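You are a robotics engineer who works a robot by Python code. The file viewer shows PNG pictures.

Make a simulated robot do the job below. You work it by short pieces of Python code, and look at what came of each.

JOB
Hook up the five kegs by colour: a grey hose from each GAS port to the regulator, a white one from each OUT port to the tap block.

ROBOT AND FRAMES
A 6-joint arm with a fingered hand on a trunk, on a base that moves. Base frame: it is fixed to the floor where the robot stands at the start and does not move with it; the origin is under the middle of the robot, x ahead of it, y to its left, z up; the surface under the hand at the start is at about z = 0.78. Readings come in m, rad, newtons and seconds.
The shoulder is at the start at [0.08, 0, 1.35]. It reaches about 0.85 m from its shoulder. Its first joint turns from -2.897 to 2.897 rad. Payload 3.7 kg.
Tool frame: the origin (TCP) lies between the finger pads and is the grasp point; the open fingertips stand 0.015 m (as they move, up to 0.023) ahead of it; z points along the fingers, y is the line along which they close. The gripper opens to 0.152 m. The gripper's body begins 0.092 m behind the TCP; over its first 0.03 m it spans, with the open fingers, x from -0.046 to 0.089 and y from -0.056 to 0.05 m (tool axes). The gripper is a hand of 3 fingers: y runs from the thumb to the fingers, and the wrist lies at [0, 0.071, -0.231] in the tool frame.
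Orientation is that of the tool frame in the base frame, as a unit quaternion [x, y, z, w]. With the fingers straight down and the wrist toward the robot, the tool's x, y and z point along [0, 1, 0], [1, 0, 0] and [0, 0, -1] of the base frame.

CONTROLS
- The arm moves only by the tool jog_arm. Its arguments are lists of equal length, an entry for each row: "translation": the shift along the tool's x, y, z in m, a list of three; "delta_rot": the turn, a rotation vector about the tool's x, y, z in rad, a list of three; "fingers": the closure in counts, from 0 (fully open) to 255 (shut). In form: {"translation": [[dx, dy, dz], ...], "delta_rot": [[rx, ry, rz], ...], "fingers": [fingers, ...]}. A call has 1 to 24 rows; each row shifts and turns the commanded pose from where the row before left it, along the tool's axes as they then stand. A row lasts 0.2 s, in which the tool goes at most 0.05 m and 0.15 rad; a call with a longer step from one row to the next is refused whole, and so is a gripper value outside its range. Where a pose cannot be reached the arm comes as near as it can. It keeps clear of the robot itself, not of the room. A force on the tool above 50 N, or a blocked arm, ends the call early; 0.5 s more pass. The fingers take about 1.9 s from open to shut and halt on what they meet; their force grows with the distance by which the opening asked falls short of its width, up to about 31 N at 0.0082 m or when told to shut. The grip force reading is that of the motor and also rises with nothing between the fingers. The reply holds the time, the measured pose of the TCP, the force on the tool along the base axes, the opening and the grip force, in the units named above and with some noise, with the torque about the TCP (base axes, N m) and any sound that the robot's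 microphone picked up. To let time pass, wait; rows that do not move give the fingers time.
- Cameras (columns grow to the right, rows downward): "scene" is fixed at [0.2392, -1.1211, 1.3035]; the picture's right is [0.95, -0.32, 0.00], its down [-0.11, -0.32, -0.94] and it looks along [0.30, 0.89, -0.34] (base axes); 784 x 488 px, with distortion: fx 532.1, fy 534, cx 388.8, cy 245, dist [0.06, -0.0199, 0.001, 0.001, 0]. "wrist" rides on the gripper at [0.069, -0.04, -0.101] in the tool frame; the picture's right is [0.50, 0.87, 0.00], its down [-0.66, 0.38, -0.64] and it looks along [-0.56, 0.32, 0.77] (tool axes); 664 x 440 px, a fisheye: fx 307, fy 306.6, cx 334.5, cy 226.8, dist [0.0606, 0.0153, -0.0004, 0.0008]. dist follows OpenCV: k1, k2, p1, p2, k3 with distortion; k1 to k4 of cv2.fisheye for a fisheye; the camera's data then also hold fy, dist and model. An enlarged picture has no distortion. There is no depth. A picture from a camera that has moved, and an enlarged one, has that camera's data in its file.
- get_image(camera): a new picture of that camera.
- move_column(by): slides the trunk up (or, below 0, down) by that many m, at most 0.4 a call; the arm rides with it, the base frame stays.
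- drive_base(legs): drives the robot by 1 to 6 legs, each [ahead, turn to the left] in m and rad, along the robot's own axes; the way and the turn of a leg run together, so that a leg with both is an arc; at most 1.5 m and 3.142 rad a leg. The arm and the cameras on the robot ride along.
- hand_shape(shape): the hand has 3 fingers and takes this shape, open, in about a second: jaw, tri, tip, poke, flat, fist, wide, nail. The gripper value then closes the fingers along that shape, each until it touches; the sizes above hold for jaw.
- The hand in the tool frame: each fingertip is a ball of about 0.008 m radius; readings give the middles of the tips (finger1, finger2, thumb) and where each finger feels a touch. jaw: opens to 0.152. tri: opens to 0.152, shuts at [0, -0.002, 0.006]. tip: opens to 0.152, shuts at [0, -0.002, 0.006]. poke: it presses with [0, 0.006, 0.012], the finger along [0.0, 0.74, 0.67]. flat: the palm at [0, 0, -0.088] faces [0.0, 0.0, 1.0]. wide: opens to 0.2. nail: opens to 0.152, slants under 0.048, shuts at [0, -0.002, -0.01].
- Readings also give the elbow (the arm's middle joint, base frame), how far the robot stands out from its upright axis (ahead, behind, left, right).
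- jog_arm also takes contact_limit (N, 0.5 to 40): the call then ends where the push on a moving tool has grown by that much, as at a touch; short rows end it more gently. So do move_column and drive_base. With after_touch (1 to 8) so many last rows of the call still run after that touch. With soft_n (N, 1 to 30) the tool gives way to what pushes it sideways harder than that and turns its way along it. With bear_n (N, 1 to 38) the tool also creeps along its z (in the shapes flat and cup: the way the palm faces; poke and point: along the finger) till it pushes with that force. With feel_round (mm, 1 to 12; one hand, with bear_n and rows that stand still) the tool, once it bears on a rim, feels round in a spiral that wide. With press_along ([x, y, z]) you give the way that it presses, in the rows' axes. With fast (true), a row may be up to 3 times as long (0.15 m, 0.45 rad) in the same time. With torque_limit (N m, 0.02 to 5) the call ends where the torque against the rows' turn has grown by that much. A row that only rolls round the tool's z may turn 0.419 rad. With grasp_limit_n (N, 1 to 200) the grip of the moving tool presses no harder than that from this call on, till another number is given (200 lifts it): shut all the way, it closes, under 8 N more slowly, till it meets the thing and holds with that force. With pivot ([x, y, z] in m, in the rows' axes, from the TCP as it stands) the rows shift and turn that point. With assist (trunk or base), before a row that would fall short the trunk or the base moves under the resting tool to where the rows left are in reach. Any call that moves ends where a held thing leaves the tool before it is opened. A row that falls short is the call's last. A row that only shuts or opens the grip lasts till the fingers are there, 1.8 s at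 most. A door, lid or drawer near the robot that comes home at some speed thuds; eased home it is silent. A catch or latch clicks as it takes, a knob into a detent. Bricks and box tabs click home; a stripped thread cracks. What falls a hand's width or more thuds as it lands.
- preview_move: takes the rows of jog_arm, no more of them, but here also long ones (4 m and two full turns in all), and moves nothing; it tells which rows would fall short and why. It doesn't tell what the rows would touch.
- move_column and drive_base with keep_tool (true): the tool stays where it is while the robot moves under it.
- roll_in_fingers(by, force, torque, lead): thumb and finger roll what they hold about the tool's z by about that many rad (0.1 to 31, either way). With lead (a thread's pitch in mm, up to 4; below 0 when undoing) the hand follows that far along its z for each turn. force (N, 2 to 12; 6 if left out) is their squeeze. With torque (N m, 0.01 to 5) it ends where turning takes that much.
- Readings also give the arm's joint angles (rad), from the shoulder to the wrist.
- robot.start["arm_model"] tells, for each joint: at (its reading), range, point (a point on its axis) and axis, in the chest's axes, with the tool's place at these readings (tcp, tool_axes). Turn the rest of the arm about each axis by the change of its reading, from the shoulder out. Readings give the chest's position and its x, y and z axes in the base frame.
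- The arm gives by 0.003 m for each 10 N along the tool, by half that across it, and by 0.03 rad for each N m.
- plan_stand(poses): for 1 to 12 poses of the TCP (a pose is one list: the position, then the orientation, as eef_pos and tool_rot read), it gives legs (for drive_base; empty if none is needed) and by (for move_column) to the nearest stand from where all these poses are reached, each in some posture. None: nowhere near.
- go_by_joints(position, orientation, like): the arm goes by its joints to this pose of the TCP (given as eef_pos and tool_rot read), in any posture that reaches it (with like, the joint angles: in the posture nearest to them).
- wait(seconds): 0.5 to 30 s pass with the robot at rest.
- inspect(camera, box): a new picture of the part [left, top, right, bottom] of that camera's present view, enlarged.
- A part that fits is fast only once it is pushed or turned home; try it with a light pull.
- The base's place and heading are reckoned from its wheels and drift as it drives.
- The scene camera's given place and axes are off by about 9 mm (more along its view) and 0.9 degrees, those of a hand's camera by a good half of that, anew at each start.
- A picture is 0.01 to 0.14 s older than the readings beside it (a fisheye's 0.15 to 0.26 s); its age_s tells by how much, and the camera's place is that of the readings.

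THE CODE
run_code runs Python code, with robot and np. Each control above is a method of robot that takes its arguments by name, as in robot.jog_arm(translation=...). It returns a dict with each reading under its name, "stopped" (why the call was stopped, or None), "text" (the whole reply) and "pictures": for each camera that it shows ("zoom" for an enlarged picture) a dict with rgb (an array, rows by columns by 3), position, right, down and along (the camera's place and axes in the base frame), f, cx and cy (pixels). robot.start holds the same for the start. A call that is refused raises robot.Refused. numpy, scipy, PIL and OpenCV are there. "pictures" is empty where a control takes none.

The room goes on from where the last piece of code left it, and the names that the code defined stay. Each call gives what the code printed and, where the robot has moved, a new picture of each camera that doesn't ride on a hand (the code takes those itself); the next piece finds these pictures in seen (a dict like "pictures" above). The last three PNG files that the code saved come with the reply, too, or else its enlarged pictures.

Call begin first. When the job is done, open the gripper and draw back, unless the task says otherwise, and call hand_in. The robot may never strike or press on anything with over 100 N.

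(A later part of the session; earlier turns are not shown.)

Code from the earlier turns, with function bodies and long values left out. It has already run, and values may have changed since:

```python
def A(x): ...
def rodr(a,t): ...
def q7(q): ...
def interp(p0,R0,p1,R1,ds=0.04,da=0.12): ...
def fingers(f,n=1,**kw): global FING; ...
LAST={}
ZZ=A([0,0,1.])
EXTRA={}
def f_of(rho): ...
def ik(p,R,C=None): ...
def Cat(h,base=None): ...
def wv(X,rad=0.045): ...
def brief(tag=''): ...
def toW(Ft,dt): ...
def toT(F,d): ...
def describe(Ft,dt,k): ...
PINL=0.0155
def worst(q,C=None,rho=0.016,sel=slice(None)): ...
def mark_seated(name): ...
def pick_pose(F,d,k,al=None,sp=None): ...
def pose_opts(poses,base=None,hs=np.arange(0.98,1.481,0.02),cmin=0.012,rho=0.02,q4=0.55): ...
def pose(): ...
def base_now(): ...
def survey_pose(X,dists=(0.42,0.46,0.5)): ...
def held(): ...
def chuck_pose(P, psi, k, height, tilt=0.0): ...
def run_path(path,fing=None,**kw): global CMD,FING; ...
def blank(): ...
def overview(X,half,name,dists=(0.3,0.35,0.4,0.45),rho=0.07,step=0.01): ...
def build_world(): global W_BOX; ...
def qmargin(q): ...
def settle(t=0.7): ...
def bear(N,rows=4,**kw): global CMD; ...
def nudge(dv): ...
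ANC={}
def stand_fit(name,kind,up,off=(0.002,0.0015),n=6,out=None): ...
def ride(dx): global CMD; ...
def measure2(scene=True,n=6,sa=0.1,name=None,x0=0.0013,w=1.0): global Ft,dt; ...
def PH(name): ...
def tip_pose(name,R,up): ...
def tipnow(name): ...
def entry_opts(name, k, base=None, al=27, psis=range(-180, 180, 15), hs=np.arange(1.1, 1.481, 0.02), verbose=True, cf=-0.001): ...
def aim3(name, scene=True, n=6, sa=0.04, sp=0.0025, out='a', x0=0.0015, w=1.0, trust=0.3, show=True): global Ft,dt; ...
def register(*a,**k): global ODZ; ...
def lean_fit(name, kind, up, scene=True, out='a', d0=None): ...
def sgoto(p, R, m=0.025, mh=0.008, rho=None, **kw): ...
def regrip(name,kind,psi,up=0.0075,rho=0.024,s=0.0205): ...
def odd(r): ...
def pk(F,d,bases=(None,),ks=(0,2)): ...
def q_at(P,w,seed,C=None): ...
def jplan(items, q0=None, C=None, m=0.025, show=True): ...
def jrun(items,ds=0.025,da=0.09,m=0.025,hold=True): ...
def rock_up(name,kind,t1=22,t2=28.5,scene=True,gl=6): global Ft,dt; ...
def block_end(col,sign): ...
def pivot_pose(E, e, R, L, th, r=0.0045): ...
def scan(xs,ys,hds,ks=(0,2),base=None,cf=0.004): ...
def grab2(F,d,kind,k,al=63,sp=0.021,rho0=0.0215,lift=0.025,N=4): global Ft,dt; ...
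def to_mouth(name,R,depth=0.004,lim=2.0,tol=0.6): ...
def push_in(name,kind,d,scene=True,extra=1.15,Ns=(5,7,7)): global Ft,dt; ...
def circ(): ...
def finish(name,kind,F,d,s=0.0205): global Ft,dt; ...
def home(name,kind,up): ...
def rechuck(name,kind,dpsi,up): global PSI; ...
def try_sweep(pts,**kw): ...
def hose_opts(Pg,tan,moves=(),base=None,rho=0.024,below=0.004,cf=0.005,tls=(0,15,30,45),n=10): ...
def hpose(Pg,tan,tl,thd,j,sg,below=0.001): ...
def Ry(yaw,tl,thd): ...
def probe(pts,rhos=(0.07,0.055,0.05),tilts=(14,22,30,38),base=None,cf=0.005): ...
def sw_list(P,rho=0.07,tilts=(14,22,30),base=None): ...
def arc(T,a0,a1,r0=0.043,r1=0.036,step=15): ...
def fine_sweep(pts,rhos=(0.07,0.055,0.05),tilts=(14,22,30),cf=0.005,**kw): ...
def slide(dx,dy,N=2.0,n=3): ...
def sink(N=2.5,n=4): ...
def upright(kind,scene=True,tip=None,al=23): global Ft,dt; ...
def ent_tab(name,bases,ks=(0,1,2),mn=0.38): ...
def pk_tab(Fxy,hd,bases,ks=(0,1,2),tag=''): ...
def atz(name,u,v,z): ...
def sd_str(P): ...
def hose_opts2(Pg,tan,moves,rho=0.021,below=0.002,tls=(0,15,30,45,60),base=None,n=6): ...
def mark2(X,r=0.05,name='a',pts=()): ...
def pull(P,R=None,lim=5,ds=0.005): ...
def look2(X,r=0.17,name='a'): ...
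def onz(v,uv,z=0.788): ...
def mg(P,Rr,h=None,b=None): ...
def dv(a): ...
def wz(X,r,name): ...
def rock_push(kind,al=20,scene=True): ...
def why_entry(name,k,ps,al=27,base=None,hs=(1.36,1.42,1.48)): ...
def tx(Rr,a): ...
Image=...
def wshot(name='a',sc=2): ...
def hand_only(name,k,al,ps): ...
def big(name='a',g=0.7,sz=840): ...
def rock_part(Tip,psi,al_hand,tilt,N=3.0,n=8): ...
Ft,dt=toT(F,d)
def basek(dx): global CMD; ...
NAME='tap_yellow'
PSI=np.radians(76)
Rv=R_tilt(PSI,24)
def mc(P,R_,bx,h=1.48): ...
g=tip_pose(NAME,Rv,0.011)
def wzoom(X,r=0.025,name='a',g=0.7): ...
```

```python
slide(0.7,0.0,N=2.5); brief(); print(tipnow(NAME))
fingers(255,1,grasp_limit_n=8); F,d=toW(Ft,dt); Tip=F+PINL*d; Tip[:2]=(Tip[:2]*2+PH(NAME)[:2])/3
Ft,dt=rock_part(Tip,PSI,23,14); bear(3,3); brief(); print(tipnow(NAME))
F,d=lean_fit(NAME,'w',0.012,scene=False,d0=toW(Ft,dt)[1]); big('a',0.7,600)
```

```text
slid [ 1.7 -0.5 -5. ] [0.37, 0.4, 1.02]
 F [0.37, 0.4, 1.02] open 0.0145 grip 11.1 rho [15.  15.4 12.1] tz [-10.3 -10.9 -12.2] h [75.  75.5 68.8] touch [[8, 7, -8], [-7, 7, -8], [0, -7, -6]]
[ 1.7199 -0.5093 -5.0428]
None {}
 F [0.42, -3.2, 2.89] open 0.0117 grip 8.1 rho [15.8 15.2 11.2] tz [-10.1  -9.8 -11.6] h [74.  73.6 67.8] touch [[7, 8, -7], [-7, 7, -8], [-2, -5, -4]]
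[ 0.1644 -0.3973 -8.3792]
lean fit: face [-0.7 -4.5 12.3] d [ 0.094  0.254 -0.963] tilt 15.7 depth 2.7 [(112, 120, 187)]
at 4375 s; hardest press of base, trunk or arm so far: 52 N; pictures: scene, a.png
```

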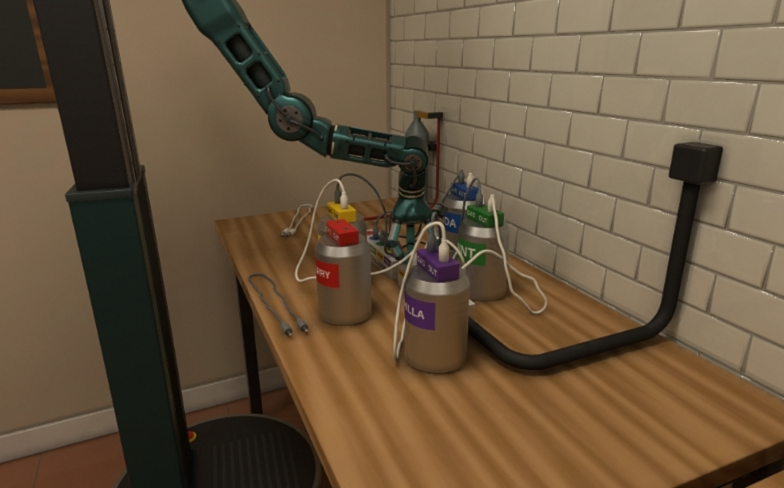

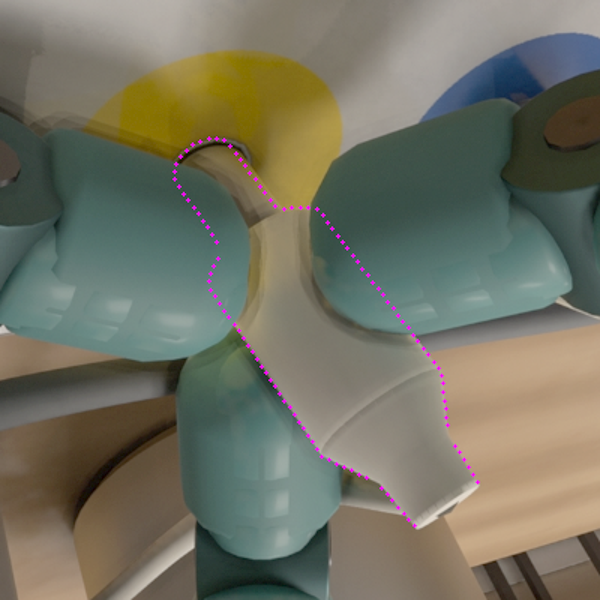

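```python
Ft,dt=toT(F,d); describe(Ft,dt,2)
F,d=upright('w',tip=F+PINL*d,al=20,scene=False); big('a',0.7,600); import shutil; shutil.copy('a.png','b.png')
tl=np.degrees(np.arccos(-d[2])); dep=(PINL-(F[2]-PH(NAME)[2]))*1000
if tl<8 and dep>1.5 and held(): F,d=push_in(NAME,'w',d,scene=False,extra=1.0,Ns=(5,6,7)); big('a',0.7,600)
```

```text
alpha 39.0 side 1.4  sp 10.8  axis offset from pinch (u,v,z) mm [-0.4 -0.2  0.4]
end q [ 0.31  0.44  0.94  0.35 -1.42  1.45] 0.53
stopped in row 13: the held thing left the tool; the commanded pose is now the measured one {'stopped in row 13': 'the held thing left the tool; the commanded pose is now the measured one'}
rocked F [-0.2, -3.1, 2.5] open 0.0102 grip 7.6 rho [15.3 15.2  9.6] tz [ -9.   -9.8 -14.1] h [75.6 76.7 74.5] touch [[7, 8, -6], [-7, 8, -7], [-1, -2, -5]]
lean fit: face [-0.1 -1.2 12.2] d [ 0.043  0.087 -0.995] tilt 5.5 depth 3.3 [(102, 111, 178)]
alpha 26.2 side 1.3  sp 13.3  axis offset from pinch (u,v,z) mm [ 1.6 -0.  -0.8]
turned [ 0.8  0.9 -6.4]
 F [-0.57, -1.27, 2.48] open 0.0095 grip 11.5 rho [15.3 14.6  8. ] tz [ -9.   -9.6 -12.5] h [72.6 73.8 69.2] touch [[8, 8, -5], [-7, 8, -5], [1, -2, -6]]
5 [ 0.4  0.5 -6.7] [-0.76, -0.72, 3.44]
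6 [ 1.4  1.  -9.4] [-1.0, -1.29, 4.53]
 F [-1.0, -1.29, 4.53] open 0.0095 grip 12.3 rho [15.3 14.6  8. ] tz [ -9.   -9.6 -12.5] h [69.6 70.8 66.2] touch [[7, 8, -5], [-7, 8, -5], [1, -2, -6]]
lean fit: face [ 0.7 -0.7  7.7] d [-0.022 -0.006 -1.   ] tilt 1.3 depth 7.8 [(90, 101, 179)]
alpha 25.7 side 0.1  sp 11.6  axis offset from pinch (u,v,z) mm [-0.1 -0.2  0. ]
at 4383 s; hardest press of base, trunk or arm so far: 52 N; pictures: scene, b.png, a.png
```

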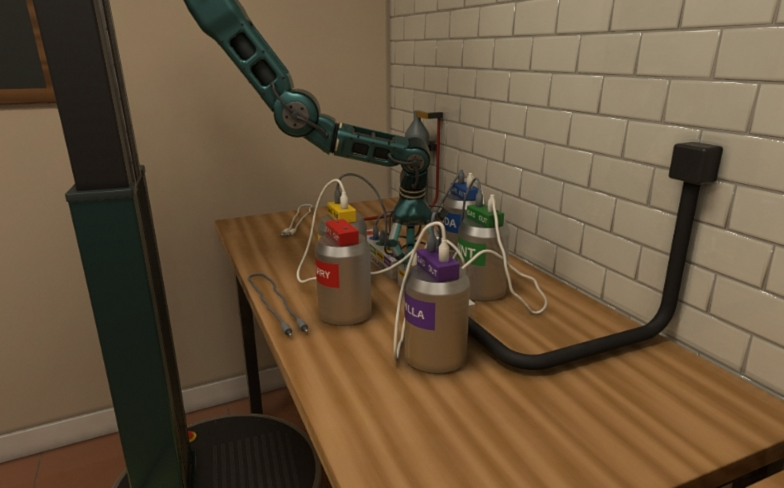

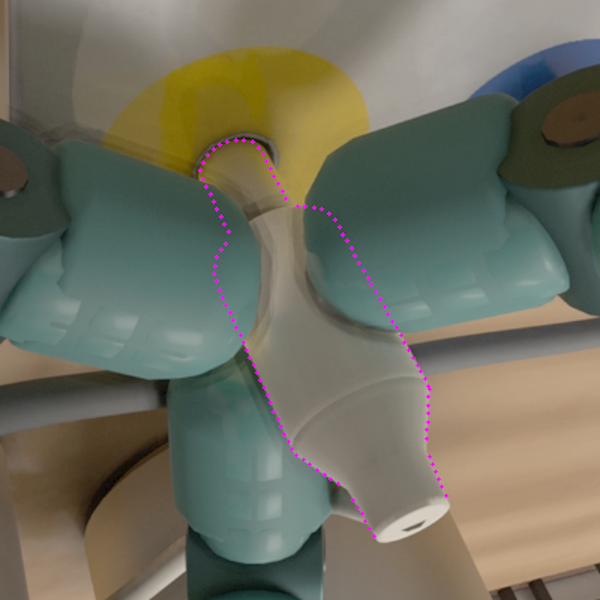

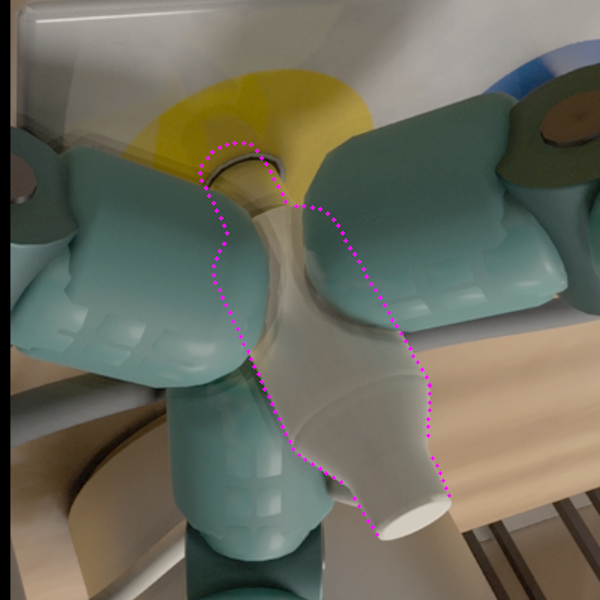

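```python
bear(7,4); print(tipnow(NAME)); brief()
for psi in (66,72,78):
    c=chuck_pose(PH(NAME),np.radians(psi),2,0.007+0.0205); q=ik(*c); q2=ik(c[0]-[0,0,0.012],c[1]); print(psi,q.round(2),round(qmargin(q),2),None if q2 is None else round(qmargin(q2),2),worst(q,None,0.024))
blank()
```

```text
[-0.6909 -0.5995 -8.3011]
 F [-0.01, -0.91, 3.75] open 0.0096 grip 11.9 rho [15.3 14.6  8. ] tz [ -9.   -9.6 -12.5] h [69.1 70.3 65.7] touch [[8, 9, -5], [-7, 8, -5], [2, -2, -7]]
66 [ 0.51  0.46  0.89  0.7  -1.46  1.36] 0.49 0.42 (2, 46, 0.0042)
72 [ 0.51  0.5   0.83  0.68 -1.51  1.26] 0.44 0.35 (2, 46, 0.0089)
78 [ 0.5   0.54  0.76  0.66 -1.54  1.17] 0.38 0.26 (2, 46, 0.0135)
at 4384 s; hardest press of base, trunk or arm so far: 52 N; pictures: scene, a.png
```

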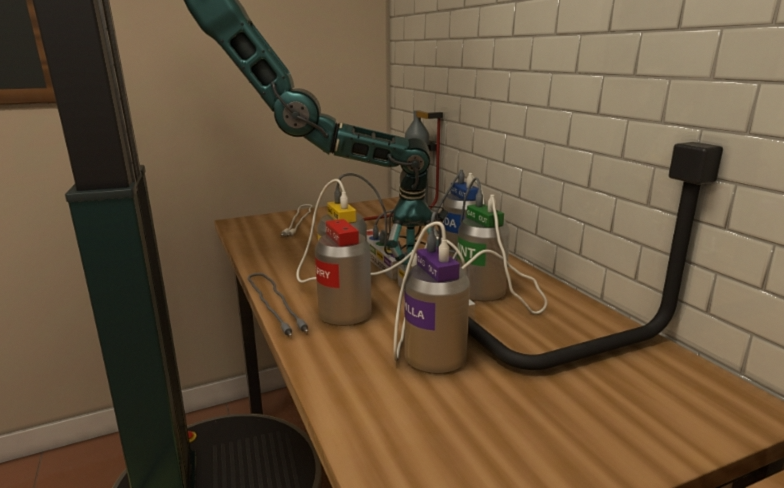

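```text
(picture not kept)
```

```python
PSI=np.radians(74)
regrip(NAME,'w',PSI,0.007); F,d=stand_fit(NAME,'w',0.007,ANC[NAME,'w'][:2],out='b'); print((F-PH(NAME))*1000,d); wshot('c',1.6)
```

```text
open F [0.31, -2.01, 2.32] open 0.0324 grip 0.1 rho [24.  24.1 24.6] tz [ -9.6 -10.3  -9.4] h [74.3 75.2 58.4] touch [None, None, [-3, -56, -16]]
chuck pose (2, 46, 0.0105) 0.43
upright F [0.49, 0.75, 0.29] open 0.0327 grip 0.1 rho [24.  24.1 24.4] tz [ -9.6 -10.3  -9.7] h [76.6 77.5 76.8] touch []
  fit 126 tip [649.9 -79.3 822.5] [ 0.0041  0.0261 -0.9997] [(126, 135, 141)] []
  fit 126 tip [649.9 -79.4 822.5] [ 0.0023  0.0252 -0.9997] [(126, 133, 140)] []
standing [-3.   0.3  7.1] [ 0.004  0.026 -1.   ]
[-0.0375 -2.2377  7.083 ] [ 0.0041  0.0261 -0.9997]
at 4391 s; hardest press of base, trunk or arm so far: 52 N; pictures: scene, a.png, b.png, c.png
```

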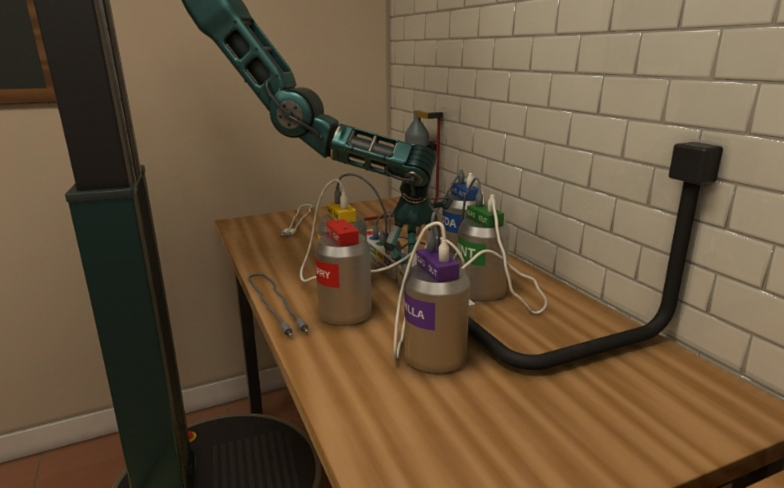

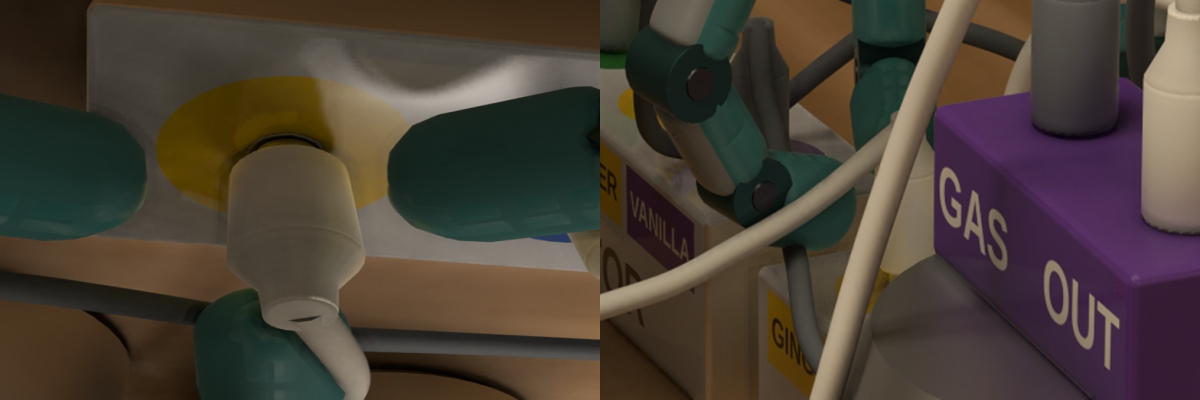

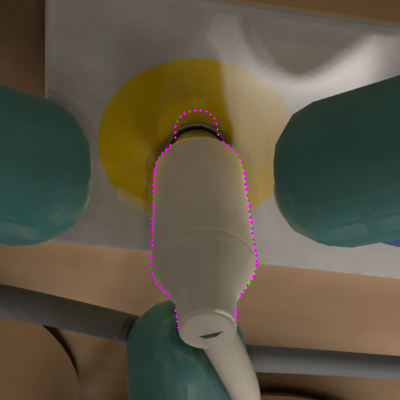

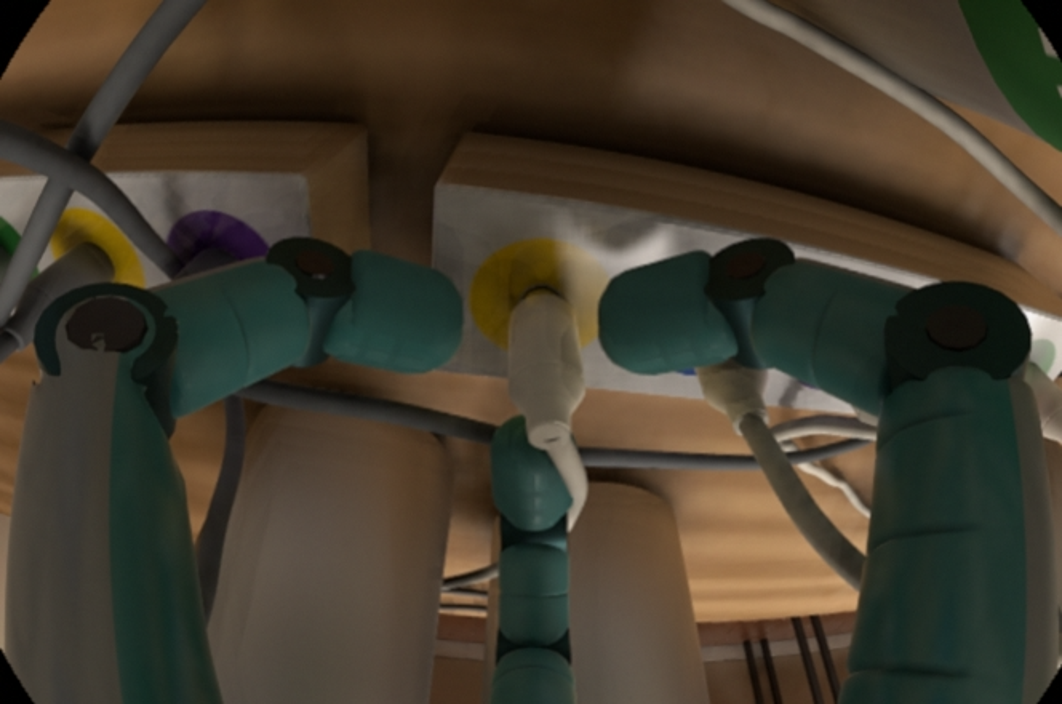

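```python
sn=finish(NAME,'w',F,d); print(sn)
if sn:
    nudge([0,0,0.0015]); fingers(f_of(0.026),2,grasp_limit_n=5); settle(0.5); brief('open'); mark_seated(NAME)
wshot('a',1.6)
```

```text
chuck F [-0.67, -0.24, 0.28] open 0.0107 grip 4.3 rho [14.5 12.9 15.3] tz [-10.   -9.1  -9.2] h [78.9 78.1 78.1] touch [[7, 2, -10], [-6, 3, -9], [0, -8, -10]]
chuck F [-0.4, -0.42, 0.29] open 0.0096 grip 10.1 rho [13.8 11.6 13.8] tz [-8.7 -9.  -9.7] h [77.6 77.9 78.6] touch [[8, 2, -7], [-6, 2, -5], [0, -9, -10]]
centre off [ 1.3 -0.8] [-0.4  -0.42]
6N tip xy [-3.2 -0.5] depth 9.2 tilt 0.1 F [-1.85, -1.05, 5.48] grip 31.6 0.0094 []
12N tip xy [-2.5 -0.1] depth 11.9 tilt 0.2 F [-3.17, -0.34, 10.45] grip 30.9 0.0099 []
21N tip xy [-2.5  0.5] depth 15.7 tilt 0.4 F [-4.99, 0.48, 17.09] grip 31.2 0.0105 ['heard: snap']
    {'heard': 'snap'} None
pressed F [-4.99, 0.48, 17.09] open 0.0105 grip 31.2 rho [13.4 12.6 14.4] tz [ -9.9  -9.  -10.2] h [71.5 70.6 71.8] touch [[8, 2, -4], [-7, 2, -3], [0, -9, -6]]
eased tip xy [-3.3 -0.5] depth 15.0 tilt 0.0 F [-2.38, -0.33, 3.86] grip 21.4 0.0095 []
SNAP
True
open F [-0.38, -0.17, -0.6] open 0.037 grip 0.0 rho [26.4 25.5 26.9] tz [-10.  -10.4 -10.5] h [73.1 73.7 73.6] touch []
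at 4405 s; hardest press of base, trunk or arm so far: 52 N; pictures: scene, a.png
```

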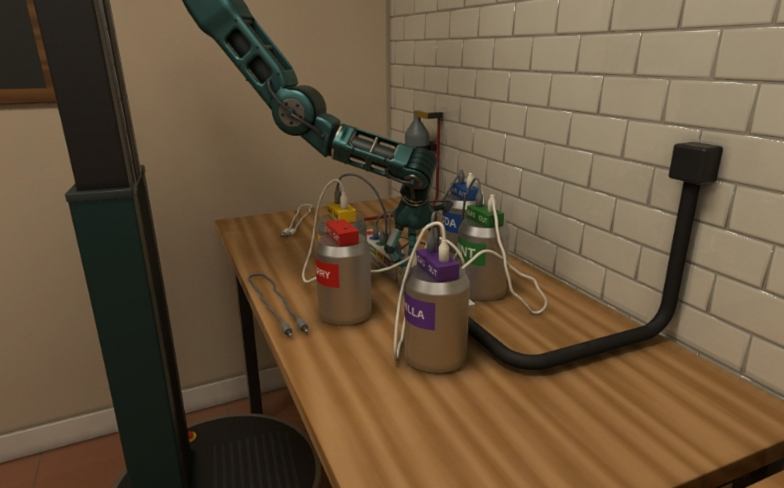

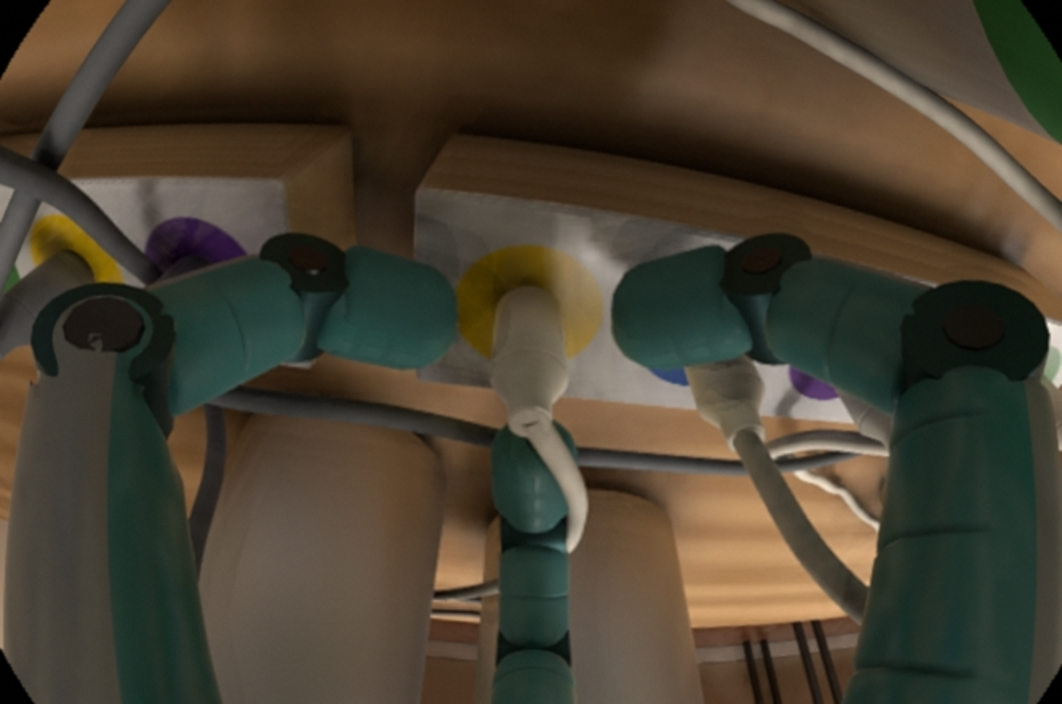

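```python
p,R=pose(); r=run_path(interp(p,R,p+[0,0.003,0.02],R,0.003),contact_limit=3); brief('up')
p,R=pose(); R2=rodr(ZZ,np.radians(-12))@R; r=run_path(interp(p,R,p+[0,0.012,0.035],R2,0.004),contact_limit=3); brief('up'); wshot('b',1.3)
p,R=pose(); print(p); 
for tt in (10,20,30): print(tt,[mc(p+[0,0,z],tx(R,tt),base_now()[0]) for z in (0.04,0.1,0.16,0.22)])
look2(A([0.6,-0.06,0.92]),0.15,'a')
```

```text
up F [0.7, 0.2, -0.7] open 0.0364 grip 0.0 rho [26.4 26.8 26.9] tz [-10.   -9.8 -10.5] h [91.7 91.7 92.2] touch []
up F [0.2, 0.0, -0.2] open 0.0359 grip 0.0 rho [26.4 26.8 26.9] tz [-10.   -9.4 -10.5] h [128.5 128.3 129.1] touch []
[ 0.6519 -0.0646  0.8987]
10 [(0.36, 0.042, 0.042), (0.2, 0.064, 0.064), (0.06, 0.075, 0.075), (-0.07, 0.071, 0.071)]
20 [(0.36, 0.037, 0.037), (0.3, 0.063, 0.059), (0.16, 0.08, 0.073), (0.04, 0.079, 0.079)]
30 [(0.26, 0.033, 0.03), (0.27, 0.057, 0.049), (0.28, 0.085, 0.069), (0.16, 0.093, 0.093)]
at 4409 s; hardest press of base, trunk or arm so far: 52 N; pictures: scene, b.png, a.png
```

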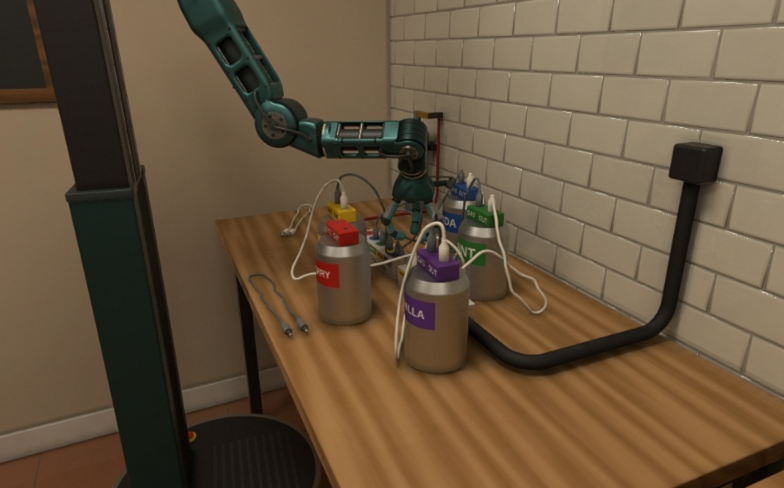

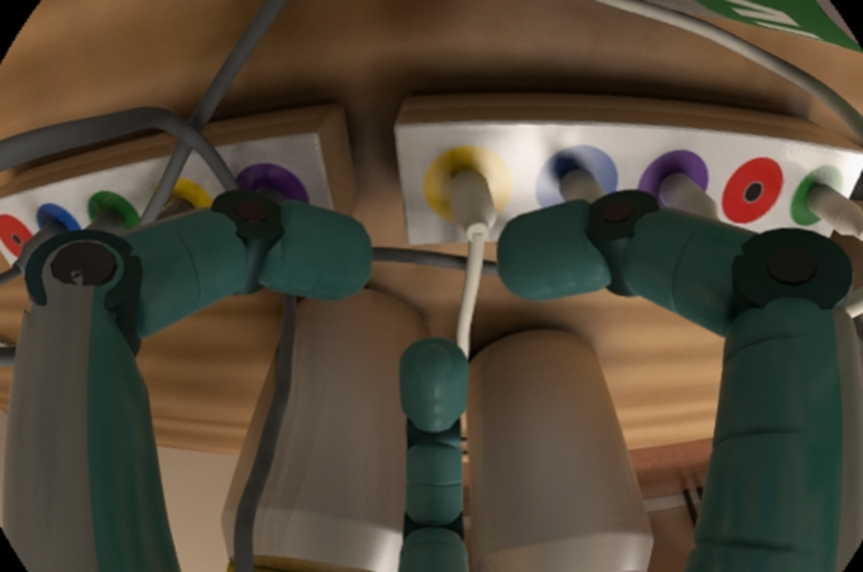

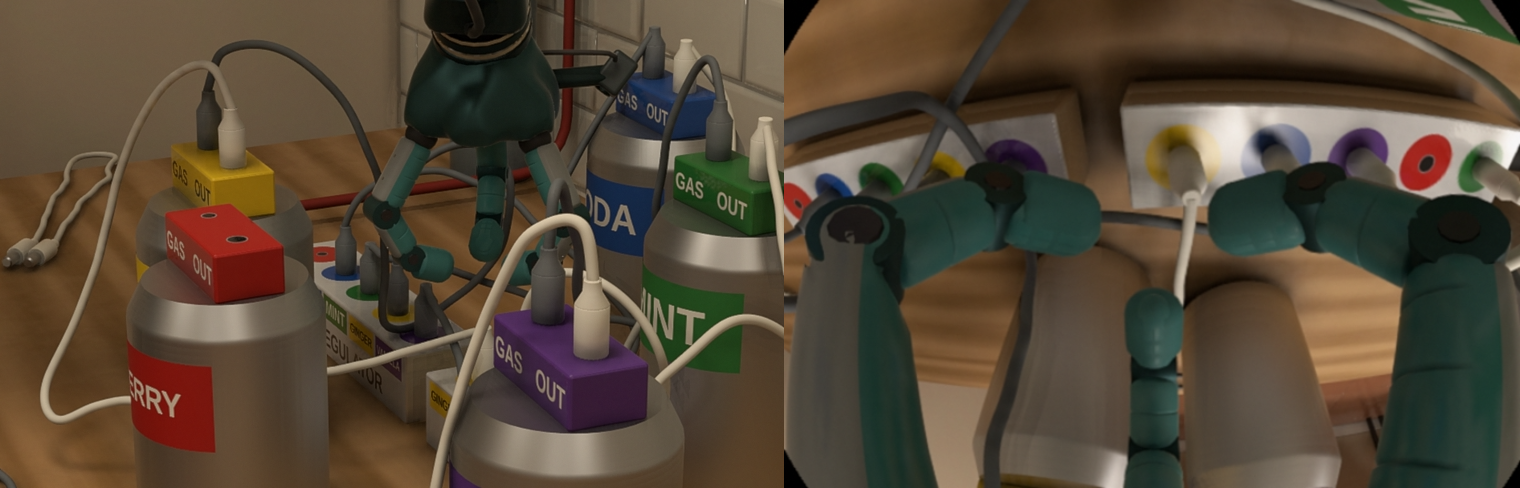

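```python
p,R=pose(); pull(p+[0,-0.02,0.09],tx(R,12),lim=3); pull(p+[0,-0.02,0.22],tx(R,32),lim=3); wshot('a',1.8)
print(mc(p+[0.0,-0.02,0.3],tx(R,45),base_now()[0]))
look2(A([0.5,-0.04,0.92]),0.25,'b')
```

```text
pulled F [-0.05, -0.16, 0.32] open 0.0359 grip 0.1 rho [26.4 26.8 26.9] tz [-10.   -9.4 -10.5] h [220.4 211.7 220.6] touch []
[ 0.6535 -0.0849  0.9878]
pulled F [0.0, -0.27, 0.04] open 0.0359 grip 0.0 rho [26.4 26.8 26.9] tz [-10.   -9.4 -10.5] h [355.7 333.9 355.7] touch []
[ 0.6532 -0.0836  1.12  ]
(0.2, 0.101, 0.101)
at 4421 s; hardest press of base, trunk or arm so far: 52 N; pictures: scene, a.png, b.png
```

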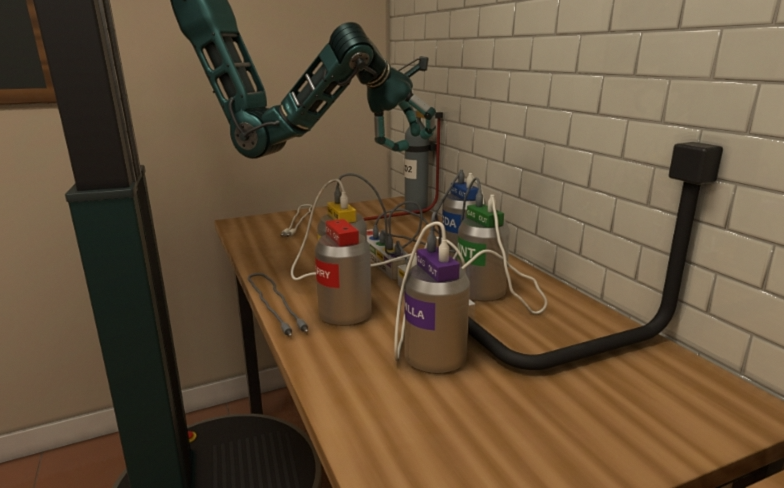

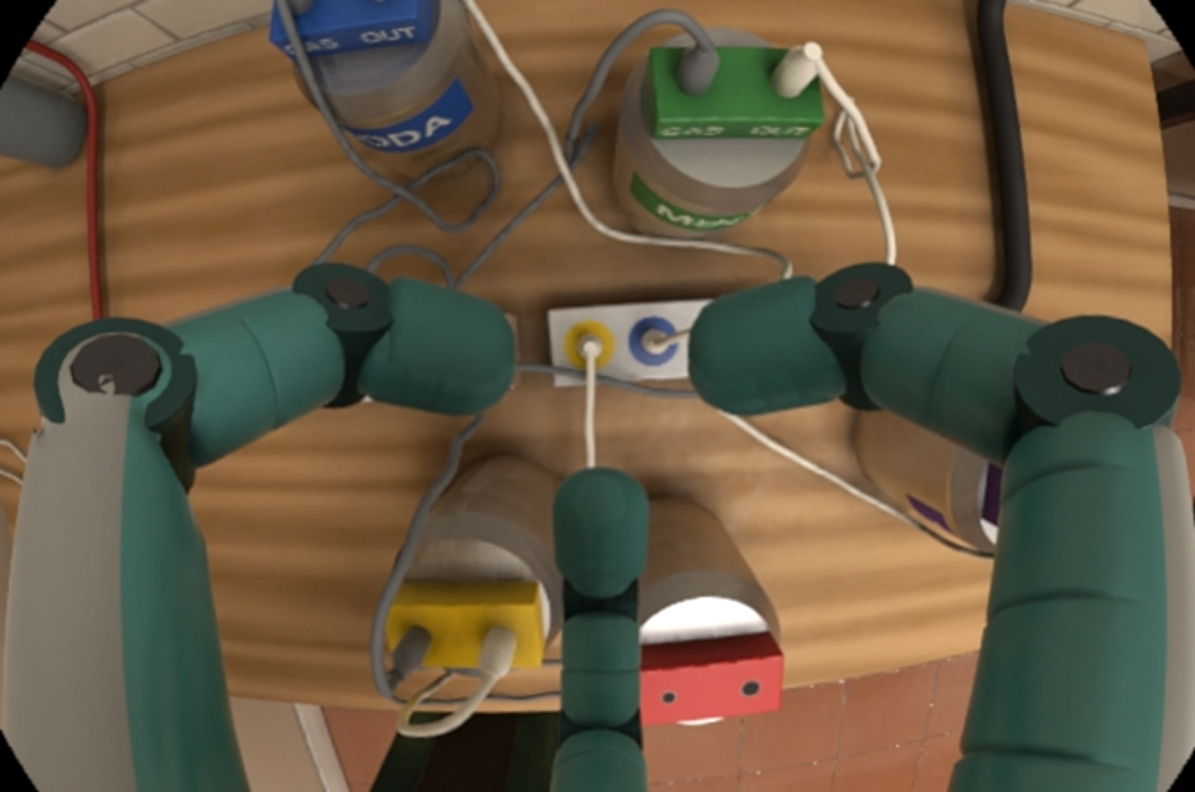

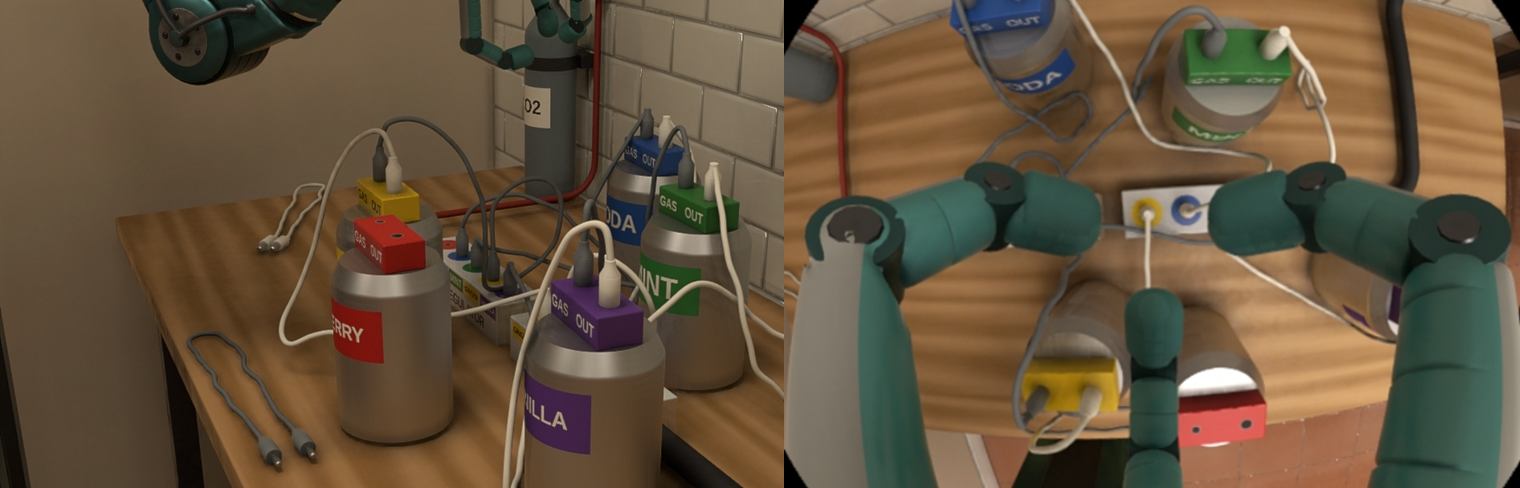

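```python
p,R=pose(); pull(p+[0,0,0.08],tx(R,13),lim=3,ds=0.01)
EXTRA['w1a']=(A([0.507,-0.038,1.01]),A([0.47,-0.02,1.055]),0.004); EXTRA['w1b']=(A([0.47,-0.02,1.055]),A([0.385,-0.01,0.86]),0.004); build_world()
ride(-0.24)
fingers(f_of(0.06)); survey_pose([0.58,-0.05,0.87]); register(half=0.024); register(); print(base_now())
b=overview((0.40,-0.10),0.26,'a',dists=(0.45,0.5,0.55),step=0.02); wshot('b',1.6); print(LAST['a'][3]['position'])
```

```text
pulled F [-0.06, 0.37, 0.28] open 0.0359 grip 0.0 rho [26.4 26.8 26.9] tz [-10.   -9.4 -10.5] h [436.2 407.2 435.7] touch []
[ 0.6529 -0.0836  1.1993]
ride clearance 0.0940546304275276
None {} [-0.0715  0.071  -0.0059]
register 4 ['reg_red', 'tap_red', 'gas_red', 'out_red'] shift mm [0.6 0.3 0.3] rot -0.0032 resid max 0.16
register 4 ['reg_red', 'tap_red', 'gas_red', 'out_red'] shift mm [0.2 0.  0.1] rot 0.0001 resid max 0.15
[-0.0703  0.0733 -0.009 ]
[ 0.401  -0.1015  1.2211]
at 4437 s; hardest press of base, trunk or arm so far: 52 N; pictures: scene, a.png, b.png
```

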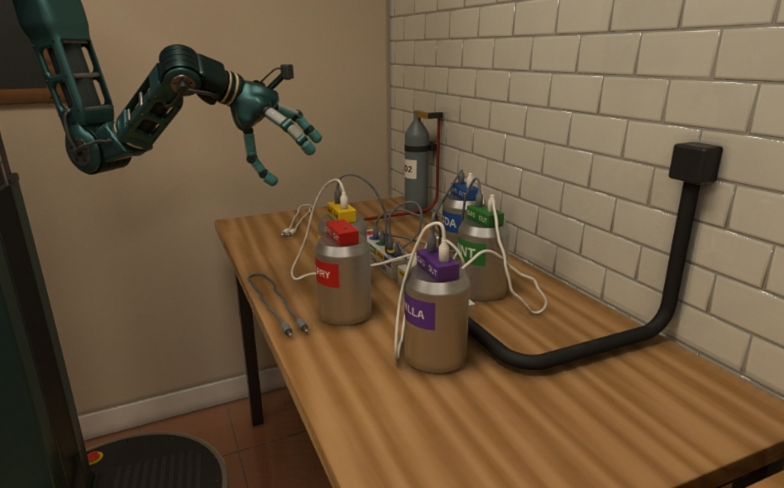

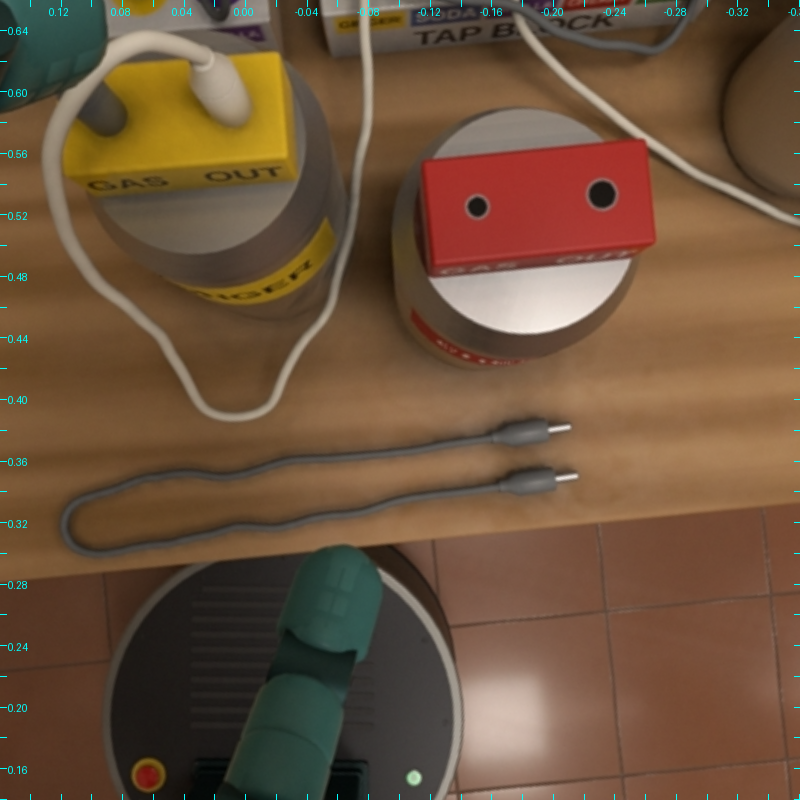

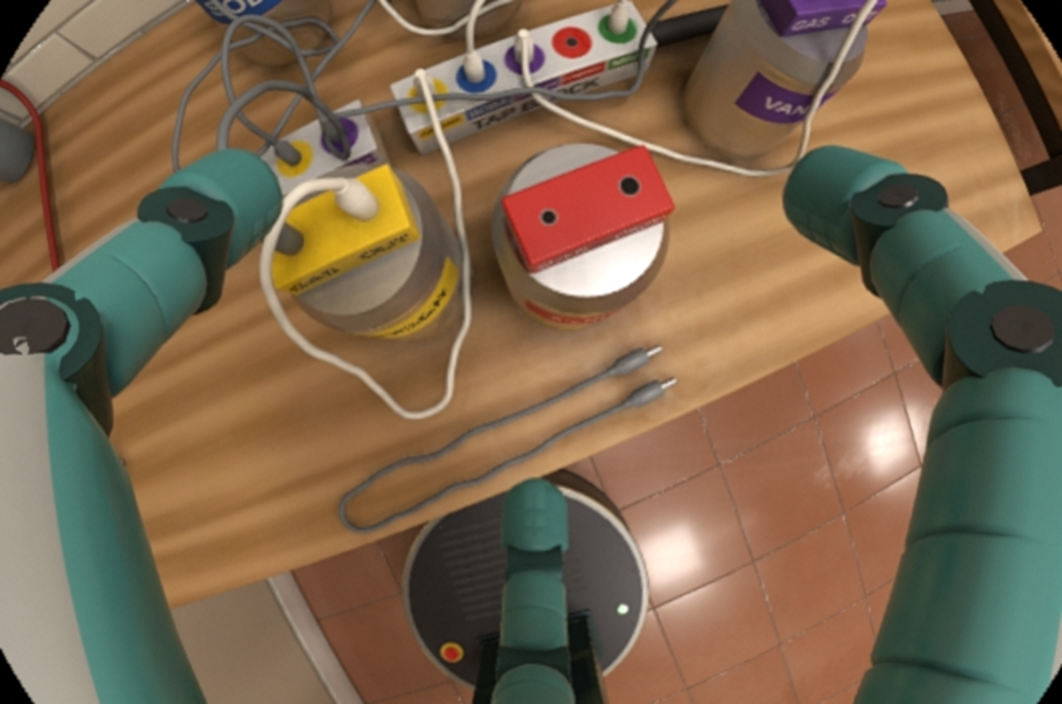

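```python
Fb=A([0.349,-0.202,0.788]); db=dv(-84)
for k in (2,0):
  g=pick_pose(Fb,db,k,63,0.021)
  for b in ((-0.2,0.073,0),(-0.14,0.073,0),(-0.07,0.073,0),(0.0,0.073,0)):
    o=pose_opts([g,(g[0]+[0,0,0.05],g[1])],b,np.arange(1.1,1.481,0.02))
    print(k,b,max(o) if o else None,ik(*g,Cat(max(o)[1],b)).round(2) if o else '')
for b in ((-0.14,0.073,0),(-0.07,0.073,0),(0.0,0.073,0)):
    for k in (2,0):
        o=entry_opts('gas_red',k,b,al=26,psis=range(-180,180,10),verbose=False,hs=np.arange(1.2,1.481,0.04)); print('gas_red',b,k,[(x[1],x[0],x[5][5]) for x in o if x[0]>0.4])
for b in ((0.02,0.073,0),(0.1,0.073,0),(0.18,0.073,0)):
    for k in (2,0):
        o=entry_opts('reg_red',k,b,al=25,psis=range(-180,180,10),verbose=False,hs=np.arange(1.2,1.481,0.04)); print('reg_red',b,k,[(x[1],x[0],x[5][5]) for x in o if x[0]>0.35])
blank()
```

```text
2 (-0.2, 0.073, 0) (0.473, 1.3, 0.39, 0.029) [ 0.22  0.54  0.91 -1.19 -1.23 -1.59]
2 (-0.14, 0.073, 0) (0.473, 1.36, 0.45, 0.029) [ 0.25  0.37  0.97 -1.23 -1.16 -1.48]
2 (-0.07, 0.073, 0) (0.473, 1.42, 0.37, 0.029) [ 0.3   0.22  0.95 -1.32 -1.06 -1.32]
2 (0.0, 0.073, 0) (0.369, 1.48, 0.2, 0.029) [ 0.38  0.14  0.77 -1.51 -0.96 -1.03]
0 (-0.2, 0.073, 0) None 
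0 (-0.14, 0.073, 0) None 
0 (-0.07, 0.073, 0) None 
0 (0.0, 0.073, 0) None 
gas_red (-0.14, 0.073, 0) 2 [(-110, 0.402, -1.65), (-100, 0.404, -1.84), (-90, 0.444, -2.0), (-80, 0.426, -2.19), (-70, 0.46, -2.35), (-60, 0.44, -2.52), (-50, 0.462, -2.68), (0, 0.427, 2.81), (10, 0.468, 2.65), (20, 0.432, 2.49), (30, 0.466, 2.32), (40, 0.414, 2.16), (50, 0.411, 1.97)]
gas_red (-0.14, 0.073, 0) 0 [(-180, 0.6, -2.11), (-170, 0.6, -2.42), (-160, 0.481, -2.76), (-130, 0.476, 2.62), (-120, 0.577, 2.54), (-110, 0.6, 2.46), (-100, 0.6, 2.38), (-90, 0.537, 2.39), (-80, 0.407, 2.34), (120, 0.414, -1.03), (130, 0.6, -1.22), (140, 0.6, -1.26), (150, 0.6, -1.44), (160, 0.6, -1.63), (170, 0.6, -1.85)]
gas_red (-0.07, 0.073, 0) 2 [(-110, 0.444, -1.7), (-100, 0.498, -1.87), (-90, 0.548, -2.03), (-80, 0.595, -2.2), (-70, 0.6, -2.36), (-60, 0.588, -2.53), (-50, 0.529, -2.69), (0, 0.49, 2.73), (10, 0.584, 2.57), (20, 0.6, 2.4), (30, 0.6, 2.23), (40, 0.559, 2.07), (50, 0.468, 1.91)]
gas_red (-0.07, 0.073, 0) 0 [(-180, 0.6, -2.24), (-170, 0.6, -2.54), (-160, 0.437, -2.74), (-130, 0.453, 2.67), (-120, 0.6, 2.48), (-110, 0.6, 2.31), (-100, 0.6, 2.14), (-90, 0.597, 2.11), (-80, 0.438, 2.07), (120, 0.442, -1.13), (130, 0.6, -1.28), (140, 0.6, -1.43), (150, 0.6, -1.59), (160, 0.6, -1.77), (170, 0.6, -1.98)]
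gas_red (0.0, 0.073, 0) 2 [(-80, 0.431, -2.3), (-70, 0.465, -2.46), (-60, 0.492, -2.62), (-50, 0.449, -2.78), (0, 0.503, 2.7), (10, 0.479, 2.54), (20, 0.448, 2.38), (30, 0.411, 2.22)]
gas_red (0.0, 0.073, 0) 0 [(-180, 0.593, -2.45), (-170, 0.536, -2.67), (-130, 0.48, 2.64), (-120, 0.6, 2.49), (-110, 0.6, 2.34), (-100, 0.6, 2.21), (-90, 0.509, 2.07), (-80, 0.41, 1.93), (130, 0.593, -1.39), (140, 0.6, -1.53), (150, 0.6, -1.68), (160, 0.6, -2.06), (170, 0.6, -2.24)]
reg_red (0.02, 0.073, 0) 2 [(-60, 0.352, -1.93), (-50, 0.405, -2.09), (-40, 0.36, -2.26), (-30, 0.363, -2.45), (-20, 0.43, -2.61), (-10, 0.398, -2.77), (70, 0.531, 2.17), (80, 0.511, 2.01), (90, 0.456, 1.85), (100, 0.447, 1.64), (110, 0.467, 1.48), (120, 0.408, 1.31)]
reg_red (0.02, 0.073, 0) 0 [(-160, 0.546, -1.59), (-150, 0.492, -1.63), (-140, 0.456, -2.19), (-130, 0.447, -2.62)]
reg_red (0.1, 0.073, 0) 2 [(-110, 0.369, -0.98), (-60, 0.466, -1.86), (-50, 0.468, -2.03), (-40, 0.446, -2.19), (-30, 0.452, -2.36), (-20, 0.486, -2.53), (-10, 0.454, -2.71), (70, 0.6, 2.18), (80, 0.6, 2.01), (90, 0.6, 1.85), (100, 0.553, 1.68), (110, 0.545, 1.47), (120, 0.562, 1.3)]
reg_red (0.1, 0.073, 0) 0 [(-160, 0.546, -1.27), (-150, 0.492, -1.49), (-140, 0.456, -2.06), (-130, 0.447, -2.59)]
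reg_red (0.18, 0.073, 0) 2 [(-120, 0.351, -0.76), (-110, 0.367, -0.94), (-60, 0.466, -1.78), (-50, 0.467, -1.94), (-40, 0.446, -2.11), (-30, 0.452, -2.29), (-20, 0.486, -2.46), (-10, 0.517, -2.64), (70, 0.6, 2.2), (80, 0.6, 2.03), (90, 0.6, 1.86), (100, 0.6, 1.7), (110, 0.6, 1.53), (120, 0.6, 1.36)]
reg_red (0.18, 0.073, 0) 0 [(-160, 0.438, -2.03), (-40, 0.389, 1.72)]
at 4437 s; hardest press of base, trunk or arm so far: 52 N; pictures: a.png
```

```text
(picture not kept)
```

```python
b=overview((0.37,-0.18),0.08,'a',dists=(0.26,0.3,0.35),step=0.01)
pts=[(0.3575,-0.145),(0.364,-0.168),(0.378,-0.179),(0.393,-0.181)]
print(probe(pts)); print(probe(pts,base=(-0.14,0.073,0)))
```

```text
[(0.3575, -0.145), (0.364, -0.168), (0.378, -0.179), (0.393, -0.181)] 0.07 sweep 0.35 1.44 1 60 14
True
[(0.3575, -0.145), (0.364, -0.168), (0.378, -0.179), (0.393, -0.181)] 0.07 sweep 0.32 1.38 1 60 14
True
at 4440 s; hardest press of base, trunk or arm so far: 52 N; pictures: scene, a.png
```

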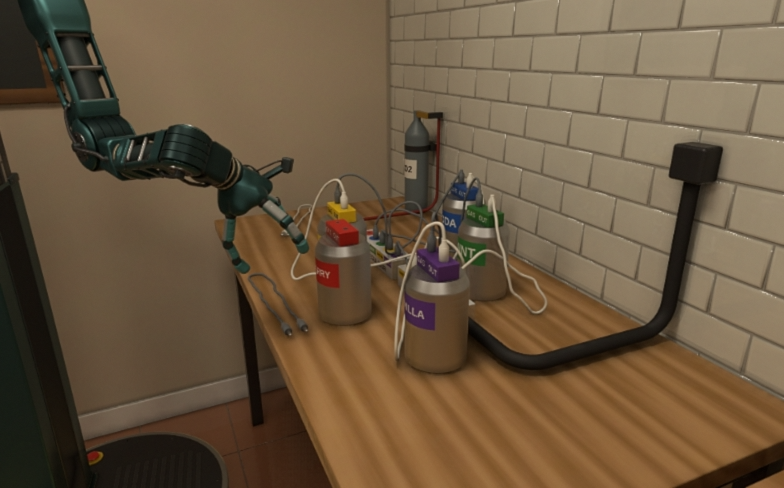

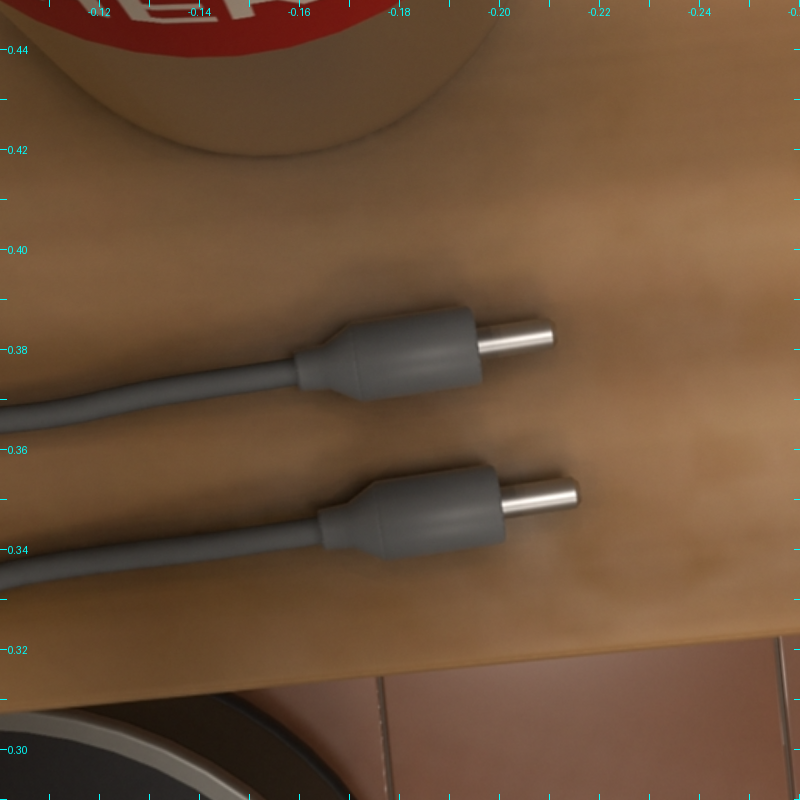

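```python
pts=[(0.3575,-0.145),(0.364,-0.168),(0.378,-0.178),(0.392,-0.180)]
fine_sweep(pts)
b=overview((0.37,-0.18),0.08,'a',dists=(0.26,0.3,0.35),step=0.01)
```

```text
sweep 0.36 1.44 1 45 14
in F [0.7, 0.4, 0.4] open 0.121 grip 0.0 rho [70.6 70.  70. ] tz [6.1 5.8 6.3] h [35.9 10.2 35.1] touch []
swept F [0.0, 0.3, 0.4] open 0.121 grip 0.0 rho [70.6 70.  70. ] tz [6.1 5.8 6.3] h [34.7  9.5 34.5] touch []
at 4461 s; hardest press of base, trunk or arm so far: 52 N; pictures: scene, a.png
```

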